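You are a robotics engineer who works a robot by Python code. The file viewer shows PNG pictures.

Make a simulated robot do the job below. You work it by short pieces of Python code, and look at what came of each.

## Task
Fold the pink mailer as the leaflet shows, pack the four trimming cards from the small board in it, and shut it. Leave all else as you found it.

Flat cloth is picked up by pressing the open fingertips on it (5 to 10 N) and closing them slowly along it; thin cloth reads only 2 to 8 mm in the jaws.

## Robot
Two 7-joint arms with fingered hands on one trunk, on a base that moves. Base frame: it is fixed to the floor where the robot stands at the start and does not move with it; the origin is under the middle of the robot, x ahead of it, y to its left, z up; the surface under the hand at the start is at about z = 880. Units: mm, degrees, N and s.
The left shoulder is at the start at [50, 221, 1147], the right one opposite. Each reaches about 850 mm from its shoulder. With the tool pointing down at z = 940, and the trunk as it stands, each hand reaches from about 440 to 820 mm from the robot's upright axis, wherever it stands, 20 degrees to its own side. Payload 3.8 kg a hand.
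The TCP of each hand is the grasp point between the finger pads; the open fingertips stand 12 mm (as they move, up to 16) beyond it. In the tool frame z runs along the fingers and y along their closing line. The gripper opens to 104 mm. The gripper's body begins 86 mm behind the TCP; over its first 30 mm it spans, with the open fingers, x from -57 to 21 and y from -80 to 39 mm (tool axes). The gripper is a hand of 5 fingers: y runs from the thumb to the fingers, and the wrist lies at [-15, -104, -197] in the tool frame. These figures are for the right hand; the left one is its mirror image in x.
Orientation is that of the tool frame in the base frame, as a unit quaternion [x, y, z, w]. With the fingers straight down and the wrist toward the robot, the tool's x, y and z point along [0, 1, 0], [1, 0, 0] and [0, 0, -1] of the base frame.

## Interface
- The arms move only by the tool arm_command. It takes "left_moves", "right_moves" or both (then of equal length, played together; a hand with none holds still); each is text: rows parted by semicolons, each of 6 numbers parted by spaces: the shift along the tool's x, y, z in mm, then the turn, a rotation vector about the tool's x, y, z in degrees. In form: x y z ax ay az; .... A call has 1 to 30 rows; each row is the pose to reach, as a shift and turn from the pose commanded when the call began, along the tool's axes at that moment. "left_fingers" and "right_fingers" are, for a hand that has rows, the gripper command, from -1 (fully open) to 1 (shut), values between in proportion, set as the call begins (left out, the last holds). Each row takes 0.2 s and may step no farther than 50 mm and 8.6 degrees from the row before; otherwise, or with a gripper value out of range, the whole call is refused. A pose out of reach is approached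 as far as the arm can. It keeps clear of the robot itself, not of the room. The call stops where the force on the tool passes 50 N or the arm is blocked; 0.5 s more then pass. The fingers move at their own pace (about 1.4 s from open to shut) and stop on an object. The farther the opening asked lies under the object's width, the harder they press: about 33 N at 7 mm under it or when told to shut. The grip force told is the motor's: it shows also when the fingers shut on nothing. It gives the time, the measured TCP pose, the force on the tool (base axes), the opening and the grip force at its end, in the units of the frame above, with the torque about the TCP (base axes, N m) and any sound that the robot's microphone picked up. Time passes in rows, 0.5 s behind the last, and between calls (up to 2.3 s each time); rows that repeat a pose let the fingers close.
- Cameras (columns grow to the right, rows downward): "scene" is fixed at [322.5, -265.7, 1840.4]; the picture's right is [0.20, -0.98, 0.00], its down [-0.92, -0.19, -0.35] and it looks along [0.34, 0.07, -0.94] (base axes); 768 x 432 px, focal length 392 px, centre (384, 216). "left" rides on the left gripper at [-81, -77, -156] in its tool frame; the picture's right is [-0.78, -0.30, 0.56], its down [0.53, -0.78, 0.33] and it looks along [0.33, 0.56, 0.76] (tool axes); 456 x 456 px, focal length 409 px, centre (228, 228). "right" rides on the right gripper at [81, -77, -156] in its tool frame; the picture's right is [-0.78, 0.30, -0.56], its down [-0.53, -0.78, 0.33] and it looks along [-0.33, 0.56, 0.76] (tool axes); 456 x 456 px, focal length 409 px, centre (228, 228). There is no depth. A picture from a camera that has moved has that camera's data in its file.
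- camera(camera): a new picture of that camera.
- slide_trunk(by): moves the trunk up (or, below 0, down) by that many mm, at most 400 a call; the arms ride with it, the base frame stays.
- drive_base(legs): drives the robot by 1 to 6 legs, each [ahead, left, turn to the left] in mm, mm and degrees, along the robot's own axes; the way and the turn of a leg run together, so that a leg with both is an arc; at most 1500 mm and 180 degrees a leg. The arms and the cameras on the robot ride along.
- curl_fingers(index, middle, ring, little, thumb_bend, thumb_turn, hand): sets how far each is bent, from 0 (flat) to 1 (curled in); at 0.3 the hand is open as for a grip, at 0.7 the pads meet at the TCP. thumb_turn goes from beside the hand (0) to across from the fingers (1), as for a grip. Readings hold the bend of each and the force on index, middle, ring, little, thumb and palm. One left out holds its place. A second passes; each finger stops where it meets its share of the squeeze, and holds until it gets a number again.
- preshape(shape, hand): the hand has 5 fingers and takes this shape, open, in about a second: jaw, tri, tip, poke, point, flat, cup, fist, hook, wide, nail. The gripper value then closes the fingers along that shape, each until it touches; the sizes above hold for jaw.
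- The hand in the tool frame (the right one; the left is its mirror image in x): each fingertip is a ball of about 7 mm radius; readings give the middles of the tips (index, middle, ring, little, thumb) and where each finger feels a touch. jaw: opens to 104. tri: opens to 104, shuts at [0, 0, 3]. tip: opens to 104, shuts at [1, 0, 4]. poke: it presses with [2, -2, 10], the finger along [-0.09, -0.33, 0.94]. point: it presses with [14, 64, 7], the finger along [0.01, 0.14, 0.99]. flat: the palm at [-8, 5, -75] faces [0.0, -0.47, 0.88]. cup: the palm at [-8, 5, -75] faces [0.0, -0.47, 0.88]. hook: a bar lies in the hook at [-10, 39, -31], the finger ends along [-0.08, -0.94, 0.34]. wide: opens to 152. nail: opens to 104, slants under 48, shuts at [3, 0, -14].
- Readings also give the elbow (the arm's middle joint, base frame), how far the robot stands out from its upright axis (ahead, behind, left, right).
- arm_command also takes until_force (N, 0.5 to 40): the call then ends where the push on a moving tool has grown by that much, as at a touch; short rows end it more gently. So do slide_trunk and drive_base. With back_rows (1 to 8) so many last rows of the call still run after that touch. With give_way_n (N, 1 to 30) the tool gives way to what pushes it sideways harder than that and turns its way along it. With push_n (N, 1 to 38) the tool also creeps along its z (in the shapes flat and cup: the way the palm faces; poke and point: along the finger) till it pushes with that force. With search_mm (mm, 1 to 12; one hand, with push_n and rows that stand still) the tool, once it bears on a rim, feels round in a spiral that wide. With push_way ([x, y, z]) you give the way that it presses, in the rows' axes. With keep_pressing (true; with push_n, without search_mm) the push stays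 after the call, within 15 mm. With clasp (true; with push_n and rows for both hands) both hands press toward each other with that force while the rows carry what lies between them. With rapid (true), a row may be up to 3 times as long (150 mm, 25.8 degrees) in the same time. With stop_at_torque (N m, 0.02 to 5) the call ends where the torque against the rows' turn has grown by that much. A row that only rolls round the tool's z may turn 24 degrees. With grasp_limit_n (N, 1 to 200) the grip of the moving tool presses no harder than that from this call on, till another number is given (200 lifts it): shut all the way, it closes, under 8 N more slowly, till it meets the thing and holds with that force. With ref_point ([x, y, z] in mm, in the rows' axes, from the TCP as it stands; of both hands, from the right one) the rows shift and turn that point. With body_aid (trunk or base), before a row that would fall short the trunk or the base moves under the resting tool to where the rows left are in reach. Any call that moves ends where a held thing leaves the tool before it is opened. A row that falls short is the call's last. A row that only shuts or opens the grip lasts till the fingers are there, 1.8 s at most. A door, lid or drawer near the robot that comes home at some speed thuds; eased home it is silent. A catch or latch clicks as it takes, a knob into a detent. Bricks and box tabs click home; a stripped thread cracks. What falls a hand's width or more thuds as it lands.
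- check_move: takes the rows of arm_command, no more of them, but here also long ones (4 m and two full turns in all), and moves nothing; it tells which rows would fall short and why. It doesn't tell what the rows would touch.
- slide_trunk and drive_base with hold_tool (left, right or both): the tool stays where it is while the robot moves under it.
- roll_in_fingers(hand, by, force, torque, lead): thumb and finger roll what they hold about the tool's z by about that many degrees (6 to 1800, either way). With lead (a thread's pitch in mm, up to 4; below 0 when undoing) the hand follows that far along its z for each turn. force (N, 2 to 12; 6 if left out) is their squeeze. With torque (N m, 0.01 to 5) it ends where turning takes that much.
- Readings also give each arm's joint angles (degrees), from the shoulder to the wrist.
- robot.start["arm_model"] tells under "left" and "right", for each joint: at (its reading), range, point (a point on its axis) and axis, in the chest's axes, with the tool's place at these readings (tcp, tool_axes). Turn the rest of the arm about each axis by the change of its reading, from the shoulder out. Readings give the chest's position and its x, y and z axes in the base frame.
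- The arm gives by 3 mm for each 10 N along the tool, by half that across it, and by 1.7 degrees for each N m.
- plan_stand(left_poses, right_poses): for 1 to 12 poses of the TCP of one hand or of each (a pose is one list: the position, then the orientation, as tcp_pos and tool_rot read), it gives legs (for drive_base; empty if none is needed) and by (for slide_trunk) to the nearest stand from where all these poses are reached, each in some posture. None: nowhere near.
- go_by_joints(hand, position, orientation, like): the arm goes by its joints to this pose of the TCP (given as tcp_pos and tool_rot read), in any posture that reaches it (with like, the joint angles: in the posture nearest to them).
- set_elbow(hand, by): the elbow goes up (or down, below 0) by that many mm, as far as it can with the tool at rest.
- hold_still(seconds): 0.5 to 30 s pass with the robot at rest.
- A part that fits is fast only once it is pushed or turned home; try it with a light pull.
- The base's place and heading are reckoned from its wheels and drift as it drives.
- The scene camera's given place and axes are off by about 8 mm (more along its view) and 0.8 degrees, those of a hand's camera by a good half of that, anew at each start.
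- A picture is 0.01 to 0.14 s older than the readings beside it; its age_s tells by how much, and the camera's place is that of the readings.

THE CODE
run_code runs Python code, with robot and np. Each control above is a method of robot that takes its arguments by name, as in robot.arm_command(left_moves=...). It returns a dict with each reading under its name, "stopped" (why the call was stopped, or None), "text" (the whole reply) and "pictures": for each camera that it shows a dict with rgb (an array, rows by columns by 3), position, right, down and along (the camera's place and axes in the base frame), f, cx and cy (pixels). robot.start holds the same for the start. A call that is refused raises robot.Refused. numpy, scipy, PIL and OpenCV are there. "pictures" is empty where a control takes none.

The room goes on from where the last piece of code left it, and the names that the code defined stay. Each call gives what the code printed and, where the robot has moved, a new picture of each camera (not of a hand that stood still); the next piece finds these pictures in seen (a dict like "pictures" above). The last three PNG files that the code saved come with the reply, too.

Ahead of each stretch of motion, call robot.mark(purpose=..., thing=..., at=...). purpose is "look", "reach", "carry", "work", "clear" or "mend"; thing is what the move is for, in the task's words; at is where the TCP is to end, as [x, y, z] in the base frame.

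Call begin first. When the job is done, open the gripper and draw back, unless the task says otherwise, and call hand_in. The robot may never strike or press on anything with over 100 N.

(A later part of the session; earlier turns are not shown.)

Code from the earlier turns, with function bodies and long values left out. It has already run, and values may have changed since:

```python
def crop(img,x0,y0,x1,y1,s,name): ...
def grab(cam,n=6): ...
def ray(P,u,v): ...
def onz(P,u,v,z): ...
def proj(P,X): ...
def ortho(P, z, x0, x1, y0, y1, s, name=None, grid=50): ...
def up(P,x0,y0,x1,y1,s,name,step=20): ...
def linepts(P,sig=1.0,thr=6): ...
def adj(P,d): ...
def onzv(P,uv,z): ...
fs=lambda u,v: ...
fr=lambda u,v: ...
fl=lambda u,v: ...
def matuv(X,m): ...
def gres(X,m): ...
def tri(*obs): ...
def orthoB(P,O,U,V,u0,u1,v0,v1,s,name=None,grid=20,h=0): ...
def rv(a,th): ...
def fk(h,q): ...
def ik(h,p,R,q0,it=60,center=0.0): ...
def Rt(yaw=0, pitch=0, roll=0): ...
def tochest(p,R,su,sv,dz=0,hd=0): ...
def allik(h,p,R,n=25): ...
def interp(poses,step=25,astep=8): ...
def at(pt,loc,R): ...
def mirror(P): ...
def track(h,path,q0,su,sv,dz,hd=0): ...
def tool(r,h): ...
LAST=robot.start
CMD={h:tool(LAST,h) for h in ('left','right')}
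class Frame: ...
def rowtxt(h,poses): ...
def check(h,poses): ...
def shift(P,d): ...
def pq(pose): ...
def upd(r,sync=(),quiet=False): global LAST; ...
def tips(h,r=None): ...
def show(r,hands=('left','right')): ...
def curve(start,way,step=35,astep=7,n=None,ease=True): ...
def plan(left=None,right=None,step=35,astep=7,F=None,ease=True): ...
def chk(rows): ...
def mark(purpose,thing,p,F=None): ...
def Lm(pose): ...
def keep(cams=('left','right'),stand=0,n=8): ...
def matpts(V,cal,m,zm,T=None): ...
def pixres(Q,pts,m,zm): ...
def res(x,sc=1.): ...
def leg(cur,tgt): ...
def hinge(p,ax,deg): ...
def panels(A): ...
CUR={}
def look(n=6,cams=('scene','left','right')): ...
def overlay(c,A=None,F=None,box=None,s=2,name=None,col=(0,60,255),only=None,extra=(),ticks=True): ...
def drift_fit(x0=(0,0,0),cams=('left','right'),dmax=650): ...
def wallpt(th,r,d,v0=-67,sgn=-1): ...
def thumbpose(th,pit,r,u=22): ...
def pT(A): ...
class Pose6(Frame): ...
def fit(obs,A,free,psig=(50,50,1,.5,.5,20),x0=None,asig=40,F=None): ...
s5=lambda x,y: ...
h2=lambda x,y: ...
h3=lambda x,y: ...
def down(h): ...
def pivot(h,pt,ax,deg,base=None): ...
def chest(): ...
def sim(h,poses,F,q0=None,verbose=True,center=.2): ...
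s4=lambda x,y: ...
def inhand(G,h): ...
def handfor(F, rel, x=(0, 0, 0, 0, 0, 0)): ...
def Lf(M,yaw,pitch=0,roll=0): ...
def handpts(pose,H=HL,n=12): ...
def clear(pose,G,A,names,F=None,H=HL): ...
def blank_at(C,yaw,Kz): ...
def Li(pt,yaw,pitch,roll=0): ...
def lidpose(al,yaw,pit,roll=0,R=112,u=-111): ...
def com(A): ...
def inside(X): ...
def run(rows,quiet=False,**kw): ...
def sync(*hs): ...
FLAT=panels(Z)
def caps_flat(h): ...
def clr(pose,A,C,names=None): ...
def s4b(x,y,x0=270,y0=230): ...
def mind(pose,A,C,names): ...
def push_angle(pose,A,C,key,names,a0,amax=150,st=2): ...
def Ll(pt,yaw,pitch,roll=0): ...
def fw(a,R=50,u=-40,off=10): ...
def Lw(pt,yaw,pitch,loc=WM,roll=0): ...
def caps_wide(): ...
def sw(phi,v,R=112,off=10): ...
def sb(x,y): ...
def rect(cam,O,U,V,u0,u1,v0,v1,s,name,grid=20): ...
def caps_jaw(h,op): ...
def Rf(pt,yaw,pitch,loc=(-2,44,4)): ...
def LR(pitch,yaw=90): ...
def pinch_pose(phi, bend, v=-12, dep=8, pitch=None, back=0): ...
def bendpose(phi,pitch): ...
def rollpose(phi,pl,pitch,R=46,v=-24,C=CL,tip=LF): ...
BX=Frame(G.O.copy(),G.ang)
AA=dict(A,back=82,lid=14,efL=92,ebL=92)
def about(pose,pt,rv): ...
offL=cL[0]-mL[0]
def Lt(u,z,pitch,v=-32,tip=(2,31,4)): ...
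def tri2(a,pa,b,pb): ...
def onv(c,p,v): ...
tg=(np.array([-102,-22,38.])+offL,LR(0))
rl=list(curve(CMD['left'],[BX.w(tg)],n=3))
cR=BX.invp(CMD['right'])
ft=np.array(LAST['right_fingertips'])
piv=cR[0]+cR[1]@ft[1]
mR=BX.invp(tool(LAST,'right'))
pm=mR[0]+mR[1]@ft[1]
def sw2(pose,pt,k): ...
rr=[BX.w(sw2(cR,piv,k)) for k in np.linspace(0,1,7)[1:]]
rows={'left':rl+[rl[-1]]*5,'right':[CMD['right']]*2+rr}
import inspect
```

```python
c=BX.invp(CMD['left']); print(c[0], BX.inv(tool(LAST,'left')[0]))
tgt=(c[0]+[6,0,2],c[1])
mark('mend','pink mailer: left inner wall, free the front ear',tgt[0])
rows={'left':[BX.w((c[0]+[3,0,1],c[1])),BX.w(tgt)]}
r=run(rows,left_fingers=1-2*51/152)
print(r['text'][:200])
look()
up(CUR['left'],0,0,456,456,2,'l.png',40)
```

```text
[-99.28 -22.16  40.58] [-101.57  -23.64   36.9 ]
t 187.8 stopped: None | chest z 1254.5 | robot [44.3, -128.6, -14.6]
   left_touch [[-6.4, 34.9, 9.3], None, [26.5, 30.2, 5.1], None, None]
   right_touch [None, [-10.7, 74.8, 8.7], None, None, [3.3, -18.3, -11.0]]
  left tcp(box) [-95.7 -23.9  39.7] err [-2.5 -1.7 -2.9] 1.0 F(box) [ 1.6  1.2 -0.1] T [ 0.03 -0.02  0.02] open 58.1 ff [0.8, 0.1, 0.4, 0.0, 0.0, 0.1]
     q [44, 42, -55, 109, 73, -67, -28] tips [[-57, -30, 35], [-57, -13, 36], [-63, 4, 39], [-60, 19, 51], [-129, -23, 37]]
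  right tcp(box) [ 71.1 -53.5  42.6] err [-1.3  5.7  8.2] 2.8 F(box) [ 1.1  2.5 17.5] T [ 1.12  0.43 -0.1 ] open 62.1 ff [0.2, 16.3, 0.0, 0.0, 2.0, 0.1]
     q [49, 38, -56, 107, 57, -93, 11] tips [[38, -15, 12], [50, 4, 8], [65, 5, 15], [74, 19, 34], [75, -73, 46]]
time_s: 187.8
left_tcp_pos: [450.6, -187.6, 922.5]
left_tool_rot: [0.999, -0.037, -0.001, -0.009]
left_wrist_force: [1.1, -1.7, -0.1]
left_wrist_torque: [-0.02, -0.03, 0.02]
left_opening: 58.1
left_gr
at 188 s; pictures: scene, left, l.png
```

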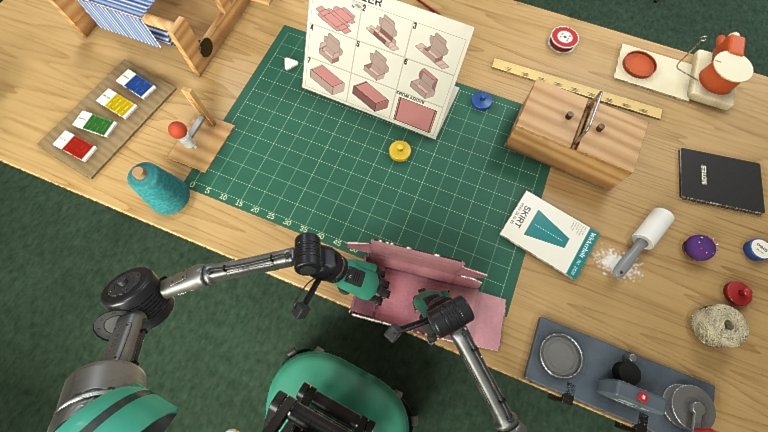

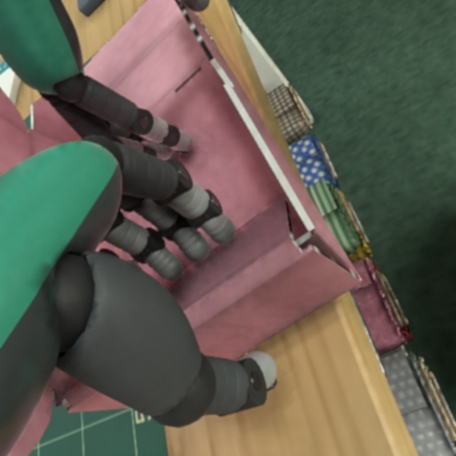

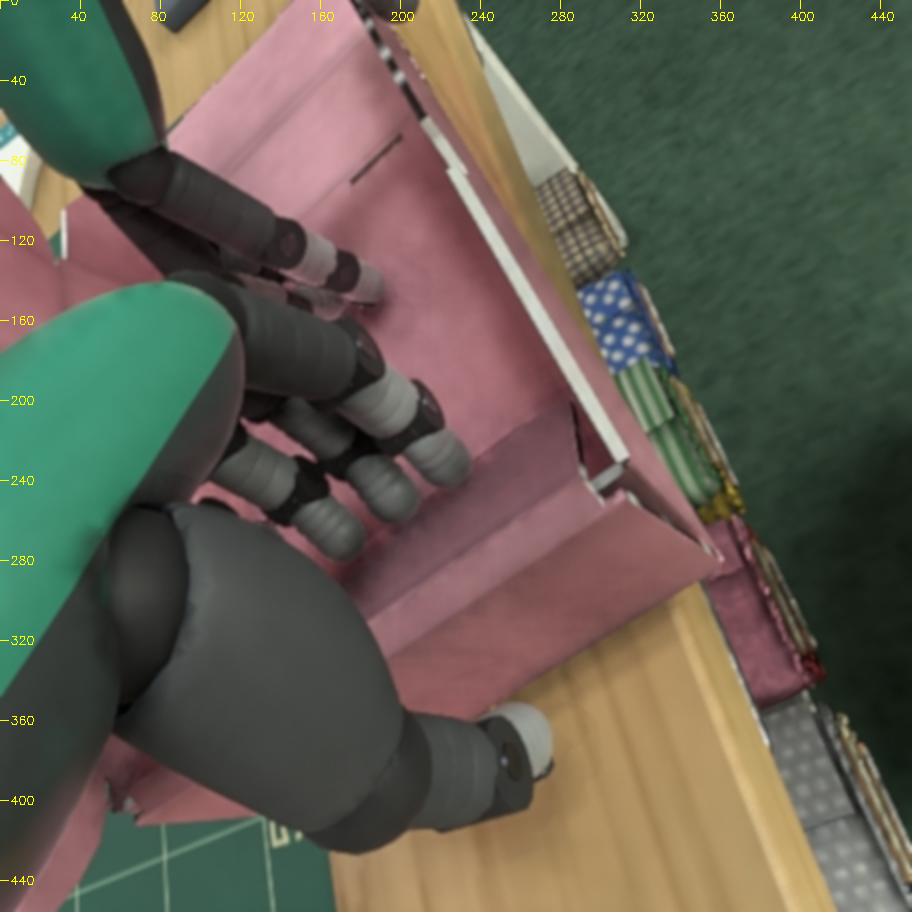

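```python
up(CUR['left'],250,180,380,310,7,'l.png',10); up(CUR['left'],0,340,116,456,7,'l2.png',10); up(CUR['right'],0,0,456,456,2,'r.png',40)
```

```text
at 188 s; pictures: l.png, l2.png, r.png
```

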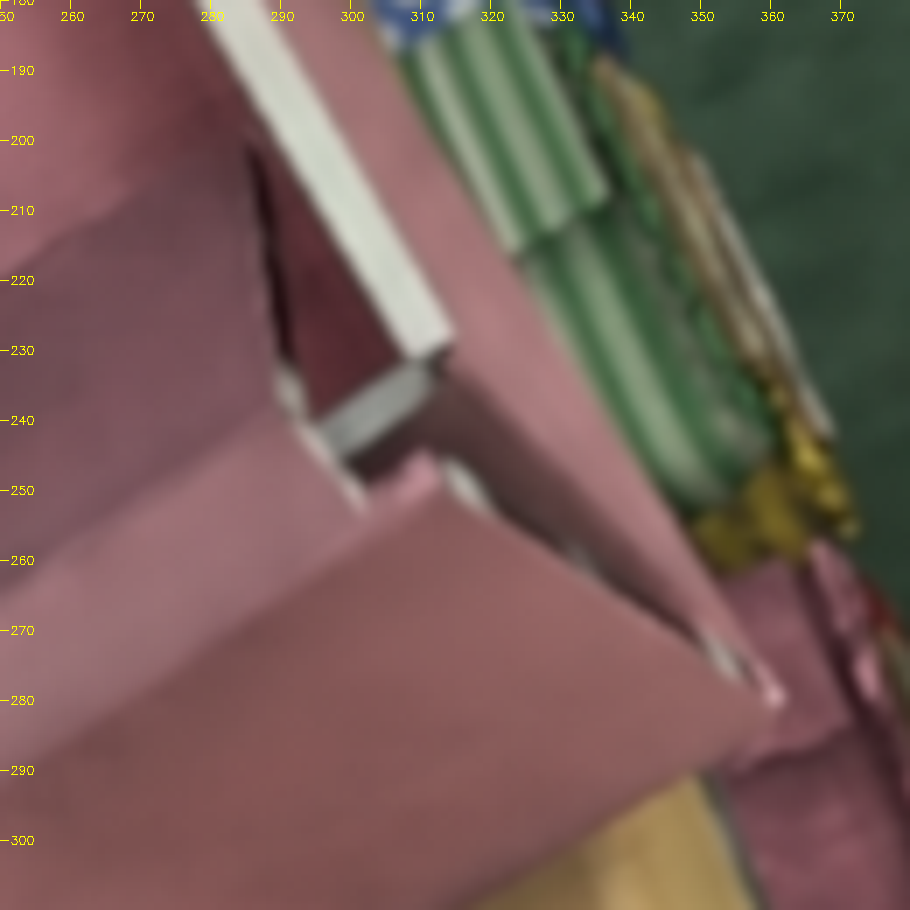

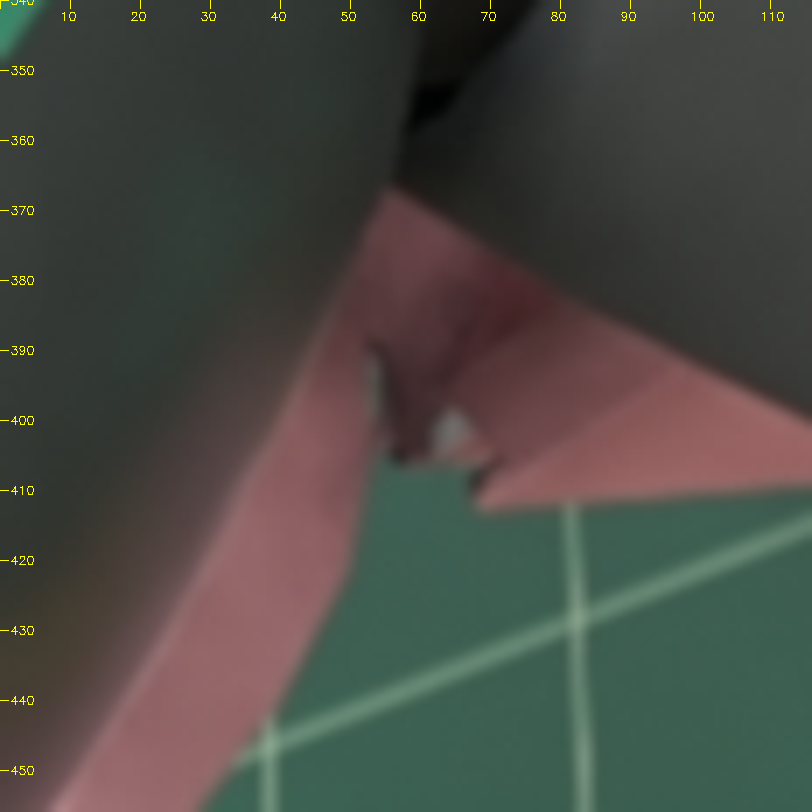

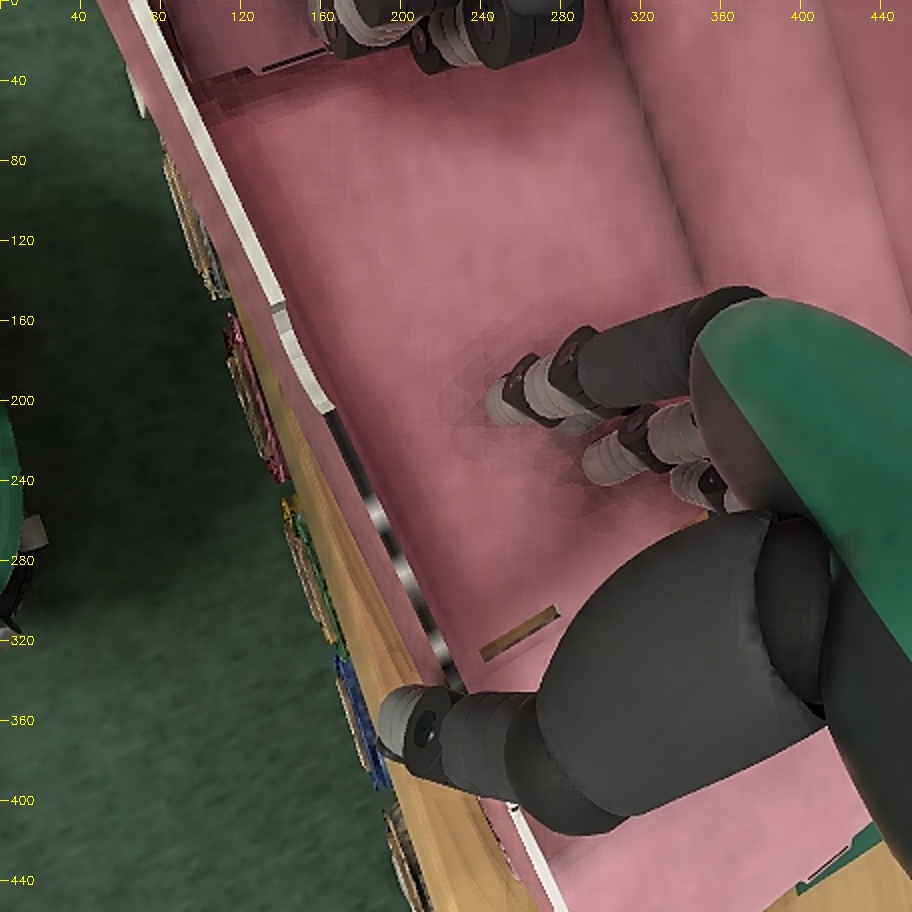

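```python
obs=[('left',(308,231.5),'front',(-105.5,-130,0)),('left',(314.5,228),'front',(-105.5,-130,-3)),('left',(313,251),'sideL',(-172,-68.5,-3)),('left',(361,281),'sideL',(-108,-68.5,-3)),
('left',(69,412.5),'sideL',(-172,68.5,-3)),('left',(285,200),'innL',(-240,-62,-3)),('left',(56,405.5),'back',(-105.5,130.5,0)),('left',(289,237),'topL',(-178,-64.5,-3)),
('right',(240.5,324),'floor',(99.5,-49)),('right',(277,302.5),'floor',(99.5,-22)),('right',(142.5,151),'front',(-10,-130)),('right',(167.5,204),'front',(10,-130)),
('right',(304,0),'floor',(-100,67),(100,67)),('right',(350,140),'floor',(-100,67),(100,67)),('right',(405,20),'back',(-100,130.5),(100,130.5)),('right',(440,135),'back',(-100,130.5),(100,130.5)),
('right',(101,42),'innL',(-240,-62,-3))]
G,B=fit(obs,AA,['front','back','sideL','topL','innL'])
overlay('left',B,G,(0,0,456,456),2,'l.png');overlay('right',B,G,(0,0,456,456),2,'r.png');overlay('scene',B,G,(320,220,520,370),5,'s.png')
```

```text
pose [ 3.1  1.4 -0.4  0.2 -0.1  3.2] {'front': '87.7±0.4', 'back': '86.4±1.0', 'sideL': '88.4±0.6', 'topL': '48.0±9.4', 'innL': '91.7±9.2'} res [ -1.6   1.1  -1.3   0.2  -0.9  -1.5   1.5   2.2  -2.5   4.5   0.5  -0.2   4.7  -0.8  -0.4   1.6   0.2   0.4   0.6  -1.3  -0.8   4.1  -1.7   0.4
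  -3.    0.4   1.5   2.2 -10.1   5. ]
at 188 s; pictures: l.png, r.png, s.png
```

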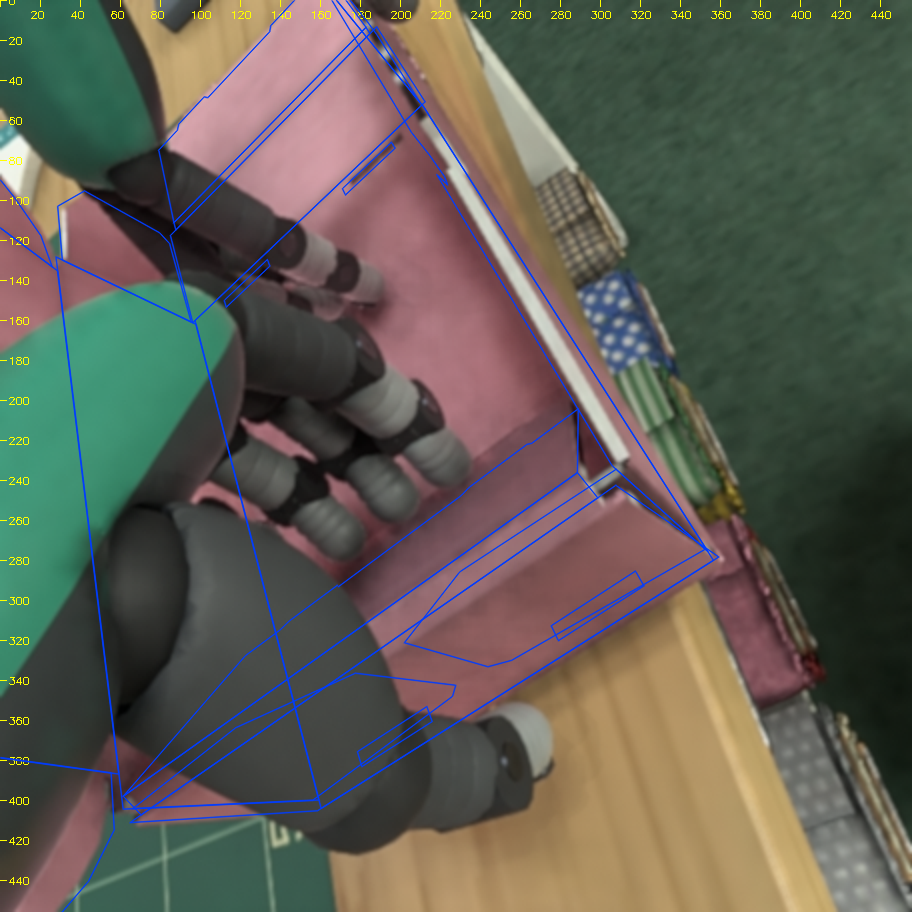

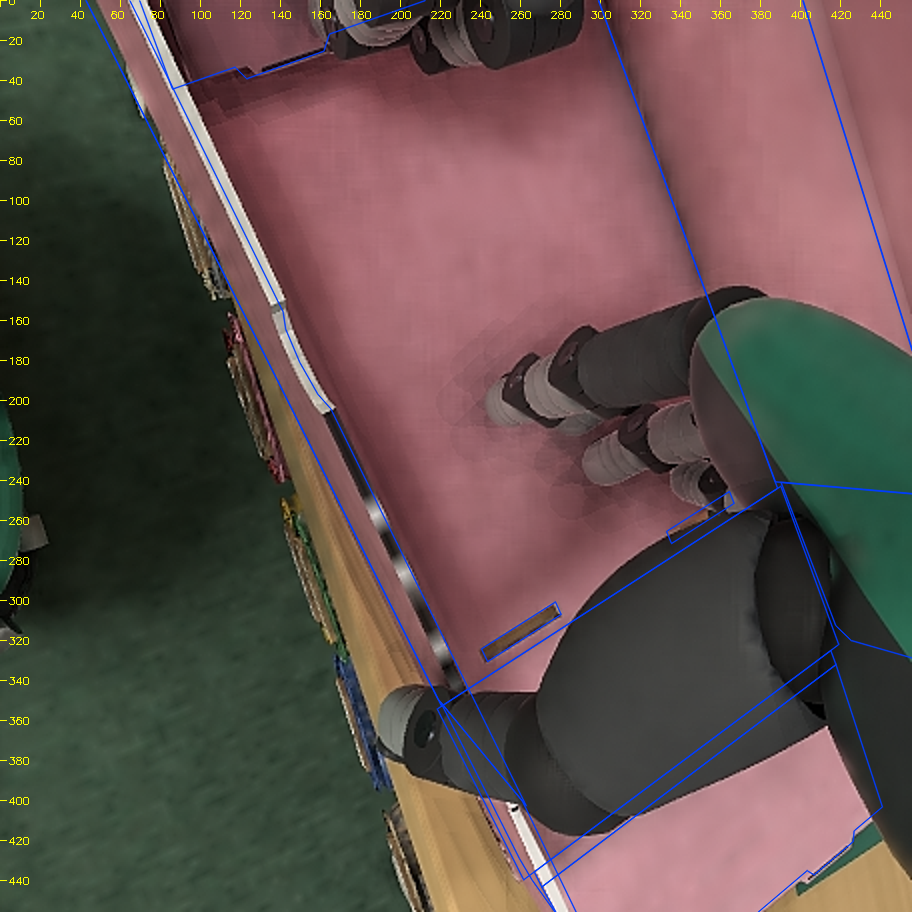

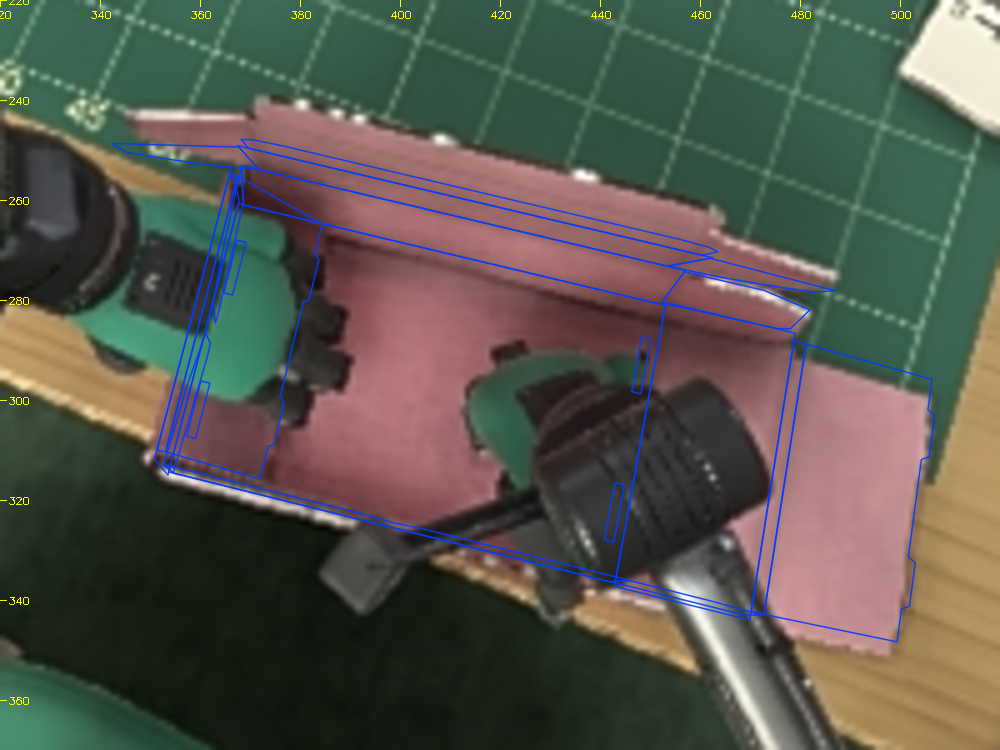

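```python
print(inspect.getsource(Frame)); print(G.O,G.R)
old=BX
BX=Frame(np.array([G.O[0],G.O[1],882.8]),np.degrees(np.arctan2(G.R[1,0],G.R[0,0])) if False else None) if False else BX
```

```text
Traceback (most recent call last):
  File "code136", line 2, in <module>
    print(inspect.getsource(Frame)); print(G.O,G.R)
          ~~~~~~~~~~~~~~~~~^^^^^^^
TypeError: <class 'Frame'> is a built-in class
at 188 s; pictures: none, as the robot has not moved
```

```python
BX=Frame([468.0,-288.0,882.8],-1.6); AA.update(front=88,back=85,sideL=89,topL=85,innL=50)
c=BX.invp(CMD['left']); print(c[0], BX.inv(tool(LAST,'left')[0]))
tgt=(np.array([-105,-20,30])+offL,LR(0))
mark('work','pink mailer: roll the left inner wall in',tgt[0])
rows=plan(left=[tgt],step=2.5,ease=False)
rows['left']+= [rows['left'][-1]]*2
print(len(rows['left']))
r=run(rows,left_fingers=1,grasp_limit_n=15)
print([l for l in r['text'].split('\n') if 'sound' in l or 'click' in l])
look()
up(CUR['left'],0,0,456,456,2,'l.png',40);up(CUR['right'],0,0,456,456,2,'r.png',40)
```

```text
[-97.34 -18.58  42.58] [-99.88 -20.2   39.7 ]
7
t 190.3 stopped: None | chest z 1254.5 | robot [44.3, -128.6, -14.6]
   left_mean force [-0.39, -1.45, 1.65]
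   left_touch [None, None, [27.8, 26.3, 3.0], [43.0, 17.1, -8.5], None]
   right_mean force [3.43, -0.81, 17.01]
   right_touch [None, [-10.3, 73.7, 8.7], None, None, [0.1, -26.6, -7.3]]
  left tcp(box) [-105.2  -21.3   30.5] err [-3.  -1.2 -2.1] 1.2 F(box) [ 1.7 -0.4  1.9] T [ 0.06 -0.04 -0.07] open 41.7 ff [0.0, 0.1, 1.1, 1.2, 0.0, 0.0]
     q [42, 43, -55, 110, 71, -65, -26] tips [[-69, -28, 26], [-68, -11, 26], [-75, 5, 30], [-83, 20, 43], [-122, -22, 28]]
  right tcp(box) [ 65.2 -57.8  42.6] err [-1.1  5.7  8.2] 2.6 F(box) [ 1.7  3.7 17. ] T [ 1.1   0.33 -0.15] open 73.8 ff [0.0, 15.9, 0.0, 0.1, 1.1, 0.1]
     q [49, 38, -56, 107, 57, -93, 11] tips [[34, -18, 12], [47, 1, 8], [62, 1, 15], [72, 15, 33], [78, -84, 52]]
[]
at 191 s; pictures: scene, left, l.png, r.png
```

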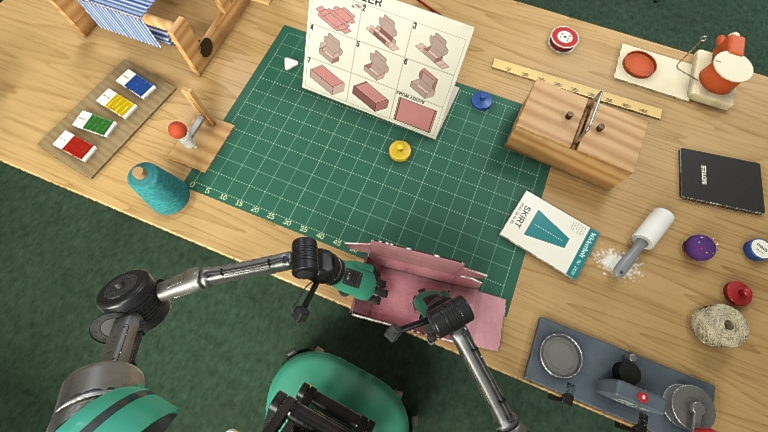

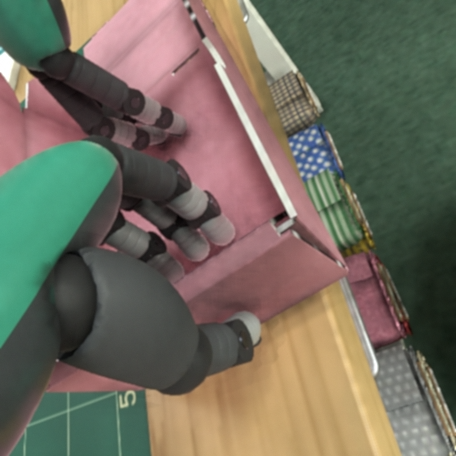

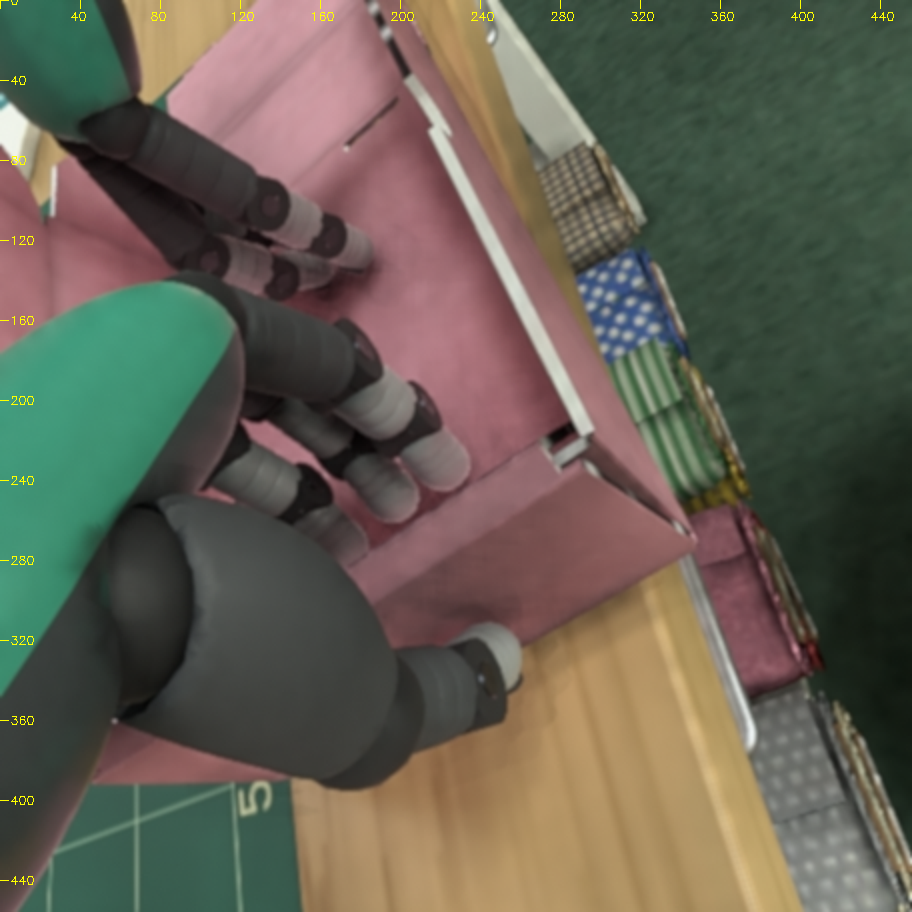

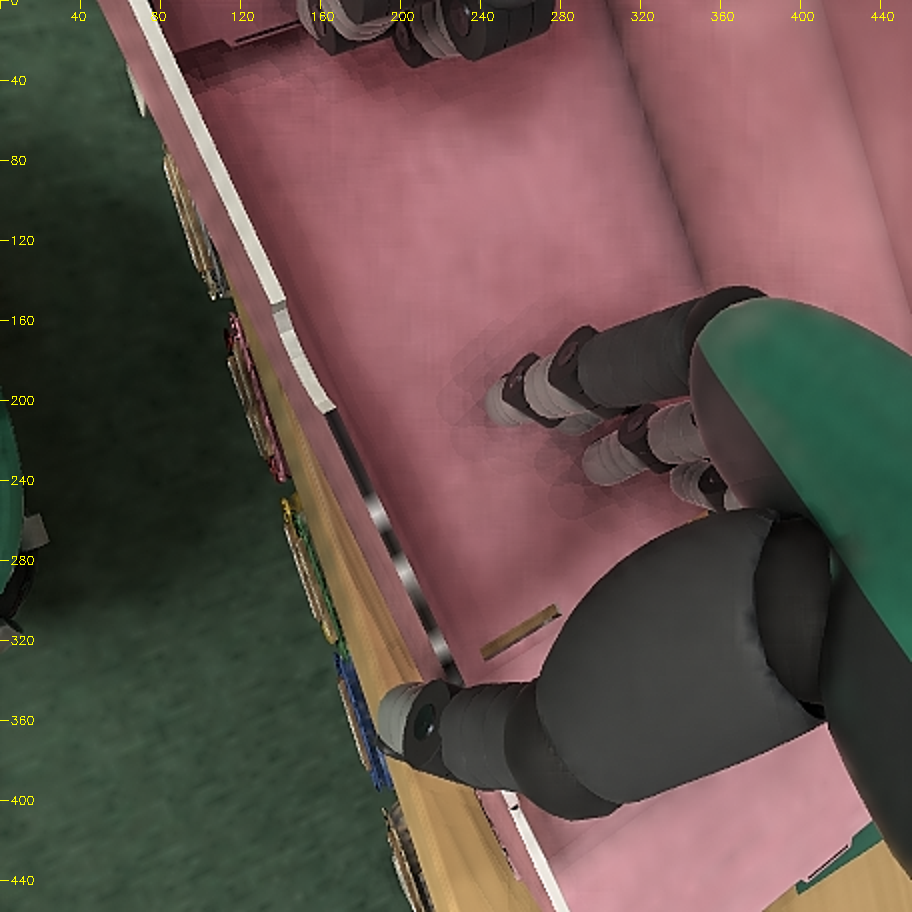

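```python
r=robot.camera(camera='left'); print(r['text'][:1500])
look()
up(CUR['left'],0,0,456,456,2,'l.png',40);up(CUR['right'],40,0,320,140,4,'r.png',20)
```

```text
taken
at 191 s; pictures: l.png, r.png
```

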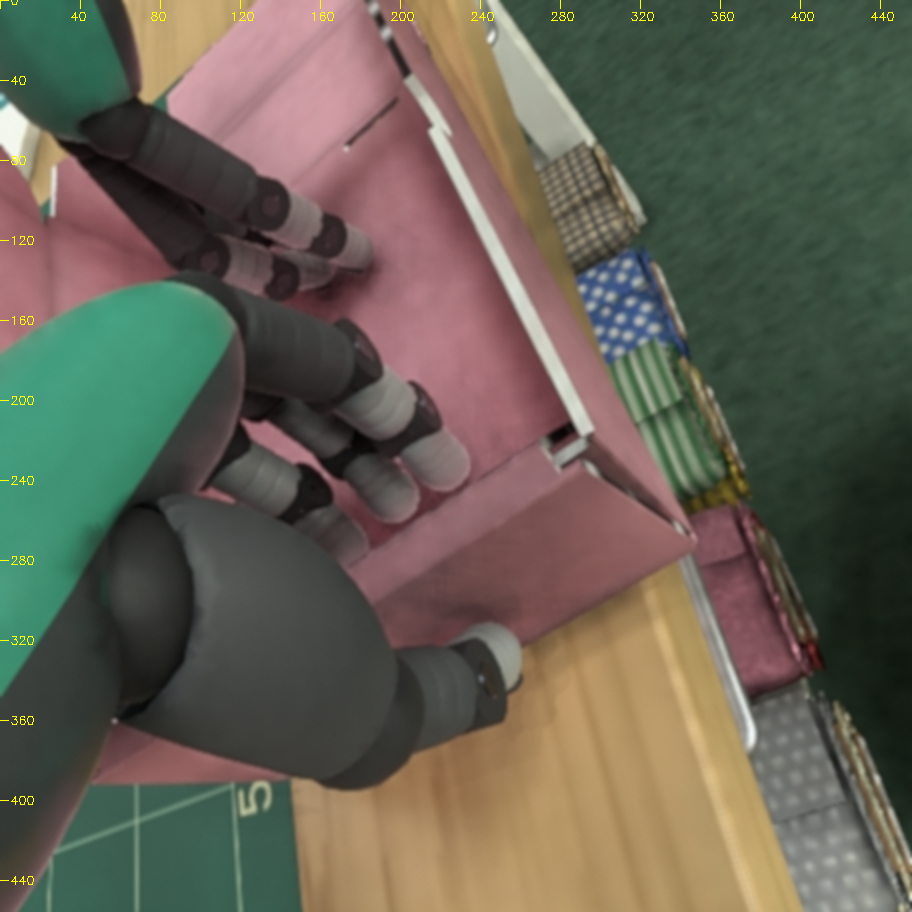

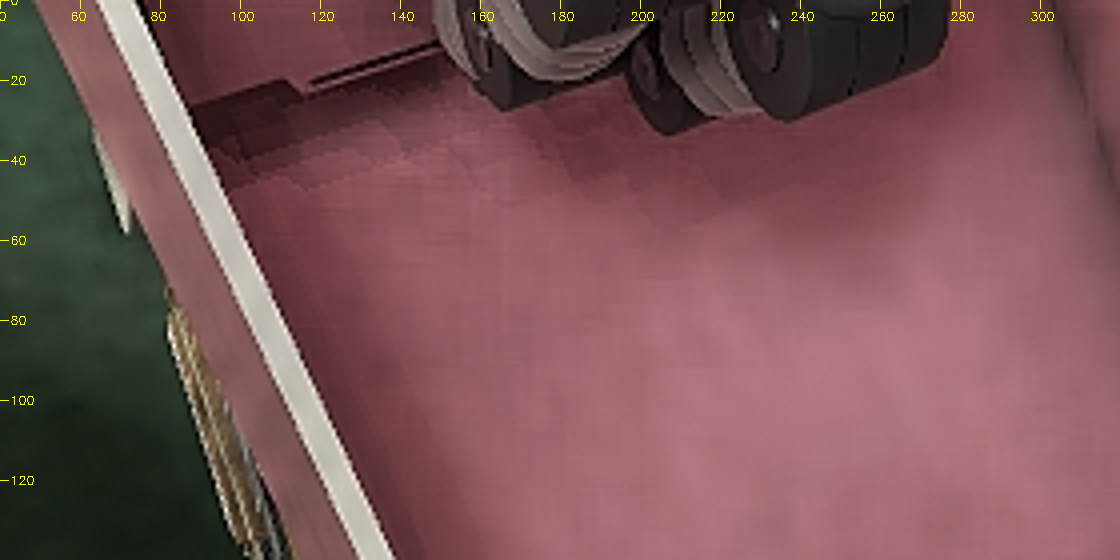

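```python
tgt=(np.array([-104,-20,28])+offL,LR(0))
mark('work','pink mailer: roll the left inner wall in',tgt[0])
rows={'left':curve(CMD['left'],[BX.w(tgt)],n=6,ease=False)}
r=run(rows)
print([l for l in r['text'].split('\n') if 'sound' in l or 'click' in l], r['left_gripper_force'], r['left_fingertips'])
look()
up(CUR['left'],0,0,456,456,2,'l.png',40);up(CUR['right'],0,0,456,456,2,'r.png',40)
```

```text
t 192.4 stopped: None | chest z 1254.8 | robot [44.3, -128.5, -14.6]
   left_touch [[-6.5, 25.9, 6.1], [11.3, 25.2, 6.3], [27.8, 22.7, 2.3], None, [0.5, -4.6, 1.8]]
   right_touch [None, [-10.2, 74.2, 8.0], None, None, [-0.3, -26.5, -6.7]]
  left tcp(box) [-107.   -20.5   28.1] err [-5.7 -0.3 -2.5] 1.4 F(box) [-6.3  0.   1.9] T [ 0.03  0.03 -0.05] open 31.8 ff [2.9, 0.8, 1.0, 0.0, 11.6, 0.1]
     q [42, 43, -55, 110, 71, -65, -26] tips [[-78, -27, 23], [-76, -10, 24], [-78, 7, 28], [-74, 22, 39], [-117, -21, 25]]
  right tcp(box) [ 64.8 -57.7  42.7] err [-1.5  5.8  8.3] 2.6 F(box) [ 2.1  3.1 17.3] T [ 1.1   0.28 -0.18] open 73.8 ff [0.0, 15.9, 0.0, 0.0, 1.1, 0.0]
     q [49, 38, -56, 107, 57, -93, 11] tips [[34, -17, 12], [47, 1, 8], [62, 1, 15], [72, 15, 33], [77, -84, 53]]
[] 15.3 [[-6.1, 29.1, 4.5], [10.8, 30.6, 2.9], [27.1, 28.7, -0.4], [42.6, 32.6, -11.7], [-0.3, -10.1, 2.9]]
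at 192 s; pictures: scene, left, l.png, r.png
```

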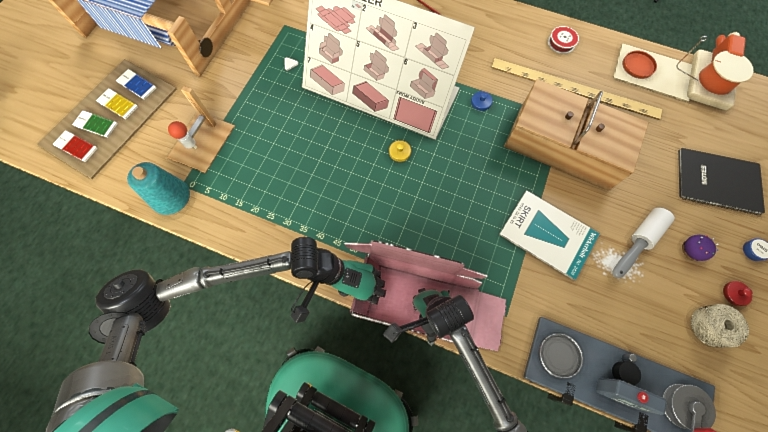

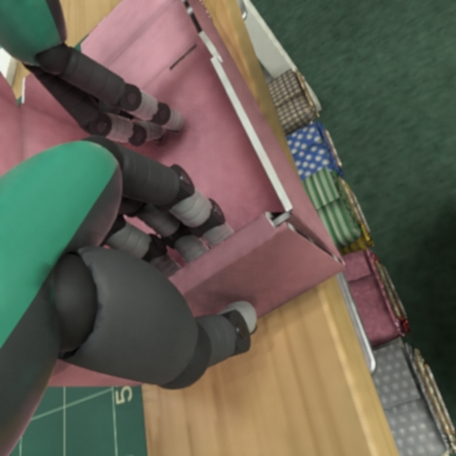

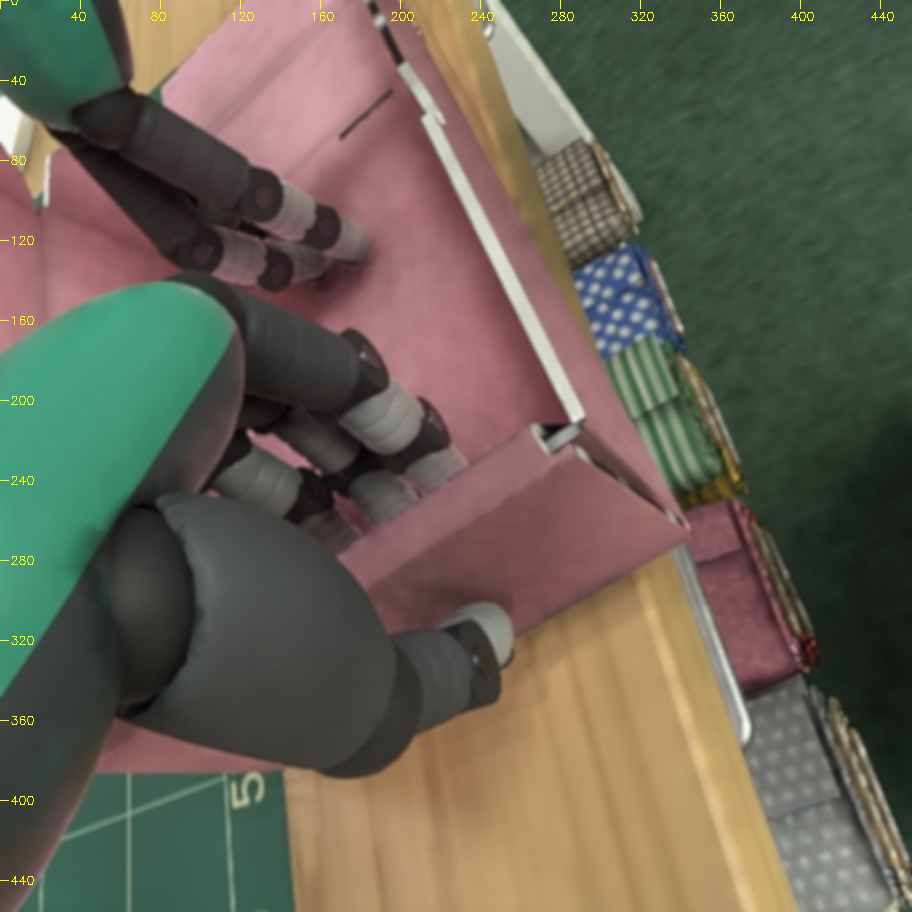

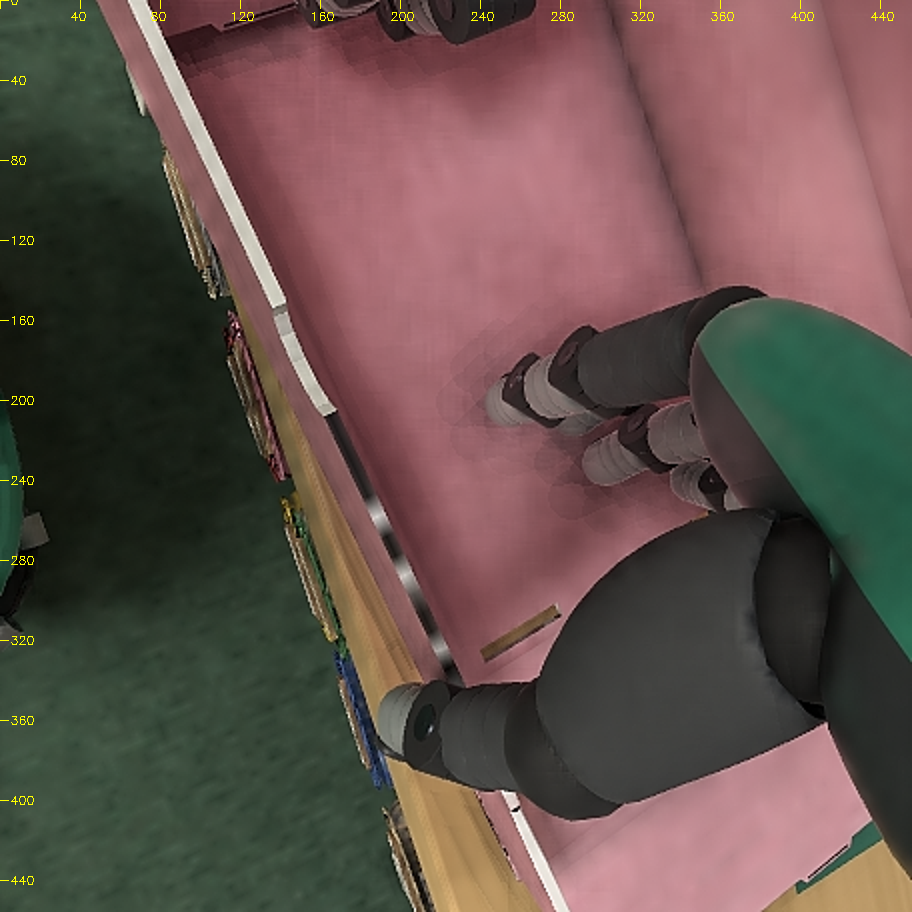

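```python
tgt=(np.array([-108,-20,28])+offL,LR(0))
mark('work','pink mailer: roll the left inner wall in',tgt[0])
rows={'left':curve(CMD['left'],[BX.w(tgt)],n=3,ease=False)}; rows['left']+=[rows['left'][-1]]*3
r=run(rows,left_fingers=1,grasp_limit_n=25)
print([l for l in r['text'].split('\n') if 'sound' in l or 'click' in l], r['left_gripper_force'], r['left_fingertips'])
look()
up(CUR['left'],0,0,456,456,2,'l.png',40);up(CUR['right'],0,0,456,456,2,'r.png',40)
```

```text
t 193.9 stopped: None | chest z 1254.8 | robot [44.3, -128.6, -14.6]
   left_mean force [0.58, 4.32, 1.17]
   left_touch [[-5.9, 23.7, 5.8], [11.1, 23.2, 6.0], [26.9, 23.0, 2.0], None, [0.9, -2.3, 0.8]]
   right_mean force [2.98, -1.83, 17.08]
   right_touch [None, [-10.5, 72.3, 9.1], None, None, [0.4, -26.8, -7.1]]
  left tcp(box) [-109.7  -21.5   26.8] err [-4.5 -1.3 -3.8] 1.4 F(box) [-5.2  1.4  1.4] T [-0.04 -0.02 -0.04] open 28.7 ff [8.6, 3.6, 2.5, 0.0, 20.4, 0.0]
     q [42, 43, -55, 110, 71, -65, -27] tips [[-82, -27, 22], [-81, -10, 24], [-82, 6, 26], [-77, 21, 38], [-116, -22, 25]]
  right tcp(box) [ 64.8 -57.7  42.6] err [-1.5  5.8  8.2] 2.5 F(box) [ 1.1  3.3 17.7] T [ 1.09  0.32 -0.17] open 73.8 ff [0.0, 16.1, 0.1, 0.1, 1.1, 0.0]
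     q [49, 38, -56, 107, 57, -93, 11] tips [[34, -18, 12], [47, 1, 8], [62, 1, 15], [71, 15, 33], [77, -84, 53]]
[] 25.4 [[-5.8, 27.6, 4.3], [11.1, 28.9, 2.3], [27.4, 27.8, 0.1], [42.6, 32.6, -11.7], [-0.6, -6.7, 1.6]]
at 194 s; pictures: scene, left, l.png, r.png
```

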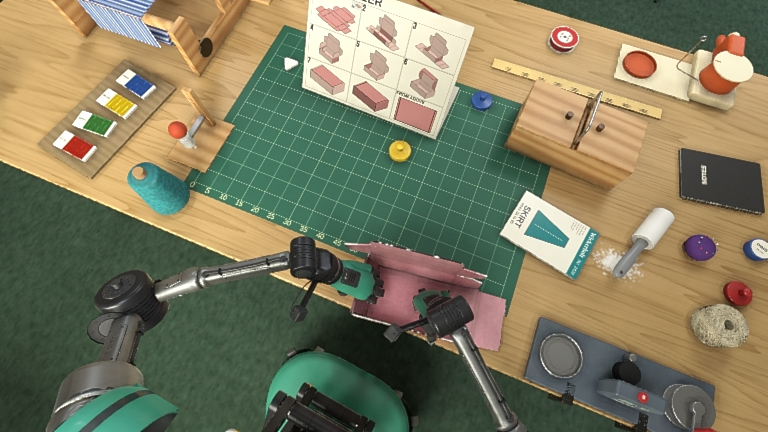

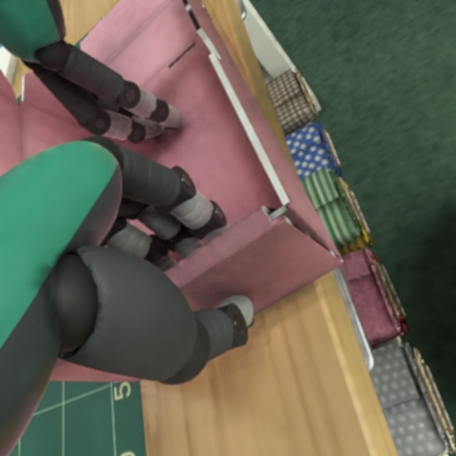

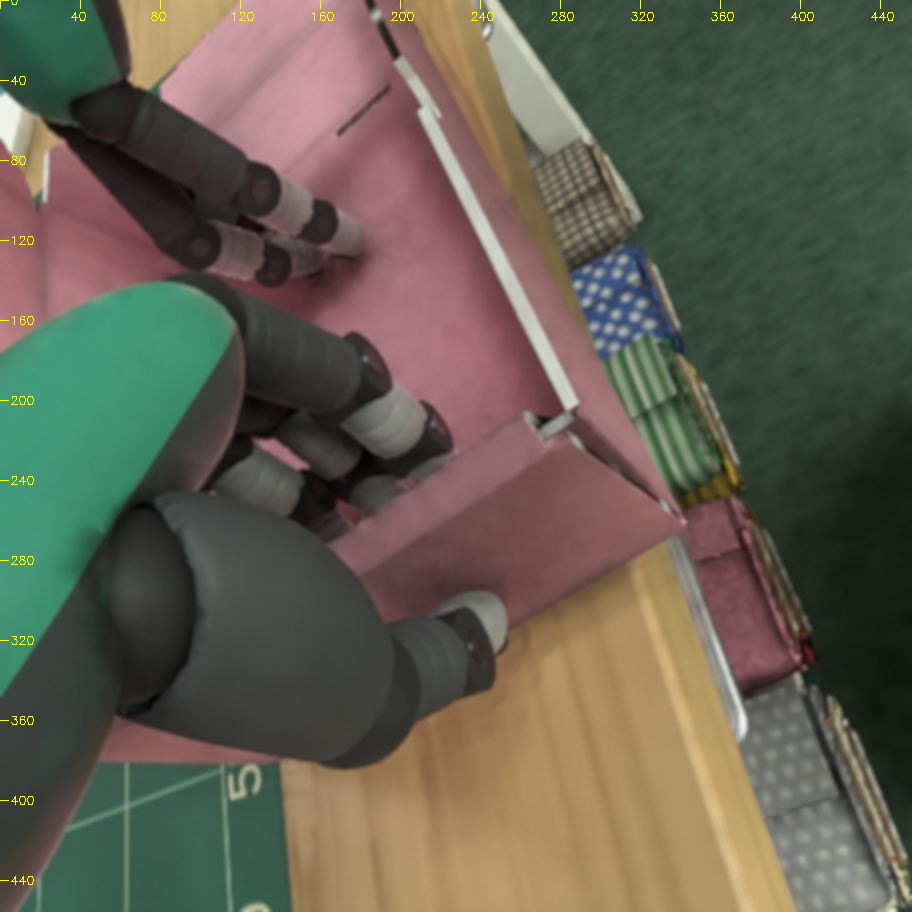

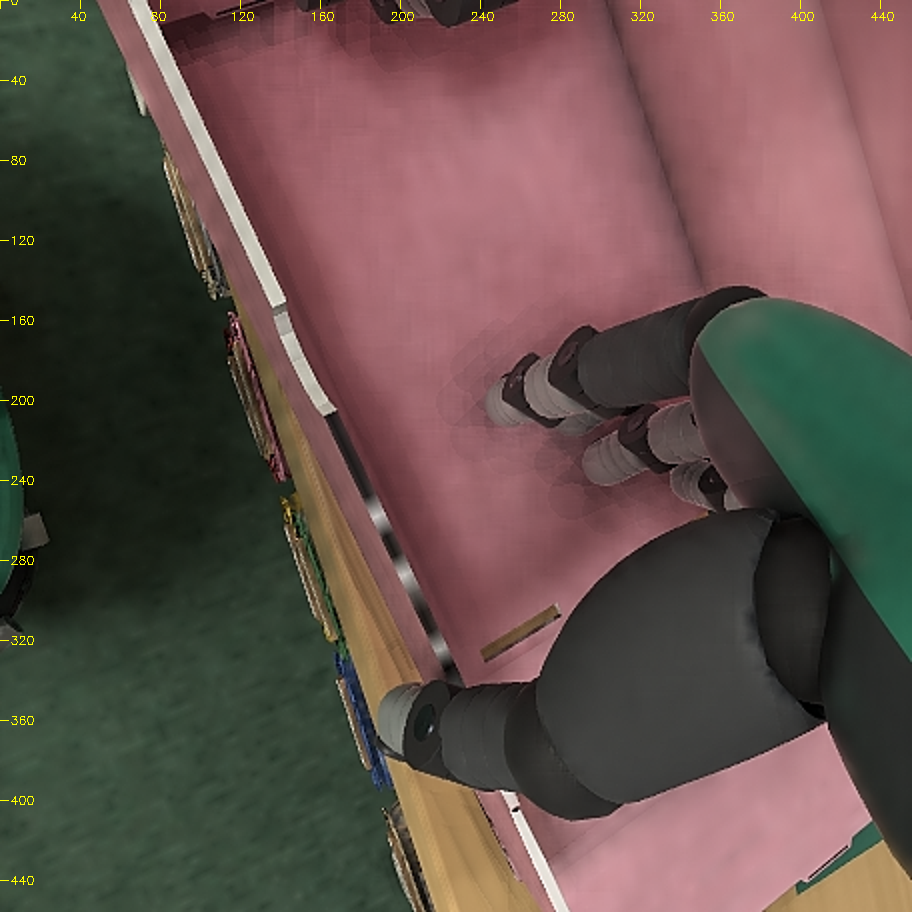

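```python
tgt=(np.array([-112,-20,28.5])+offL,LR(0))
mark('work','pink mailer: press the left tabs into their slots',tgt[0])
rows={'left':curve(CMD['left'],[BX.w(tgt)],n=3,ease=False)}; rows['left']+=[rows['left'][-1]]*2
r=run(rows,left_fingers=1,grasp_limit_n=200)
print([l for l in r['text'].split('\n') if 'sound' in l or 'click' in l], r['left_gripper_force'], r['left_fingertips'])
look()
up(CUR['left'],0,0,456,456,2,'l.png',40);up(CUR['right'],0,0,456,456,2,'r.png',40)
```

```text
t 195.2 stopped: None | chest z 1255.2 | robot [44.3, -128.6, -14.6]
   left_mean force [0.14, -2.26, -0.48]
   left_touch [[-5.5, 23.5, 4.7], [11.1, 23.7, 5.7], [28.1, 22.6, 2.4], None, [-1.3, -1.0, 1.0]]
   right_mean force [2.92, -0.79, 17.56]
   right_touch [None, [-9.3, 74.1, 9.2], None, None, [0.1, -26.8, -7.3]]
  left tcp(box) [-112.2  -22.6   27.3] err [-2.9 -2.5 -3.8] 1.3 F(box) [ 3.2 -0.  -0.1] T [-0.04 -0.02 -0.15] open 26.9 ff [14.2, 6.3, 4.5, 0.1, 25.0, 0.0]
     q [41, 44, -55, 110, 72, -64, -27] tips [[-85, -29, 22], [-83, -12, 24], [-84, 5, 26], [-80, 19, 38], [-116, -22, 27]]
  right tcp(box) [ 65.2 -57.7  42.6] err [-1.1  5.8  8.2] 2.5 F(box) [ 0.5  3.  16.4] T [ 1.08  0.35 -0.11] open 73.8 ff [0.1, 16.3, 0.0, 0.0, 1.2, 0.0]
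     q [49, 38, -56, 107, 57, -93, 11] tips [[34, -18, 12], [46, 0, 8], [62, 1, 15], [72, 15, 33], [78, -84, 52]]
[] 32.8 [[-5.8, 27.6, 4.3], [11.1, 28.9, 2.3], [28.0, 27.8, 0.5], [42.2, 31.3, -11.9], [0.7, -4.1, 0.7]]
at 195 s; pictures: scene, l.png, r.png
```

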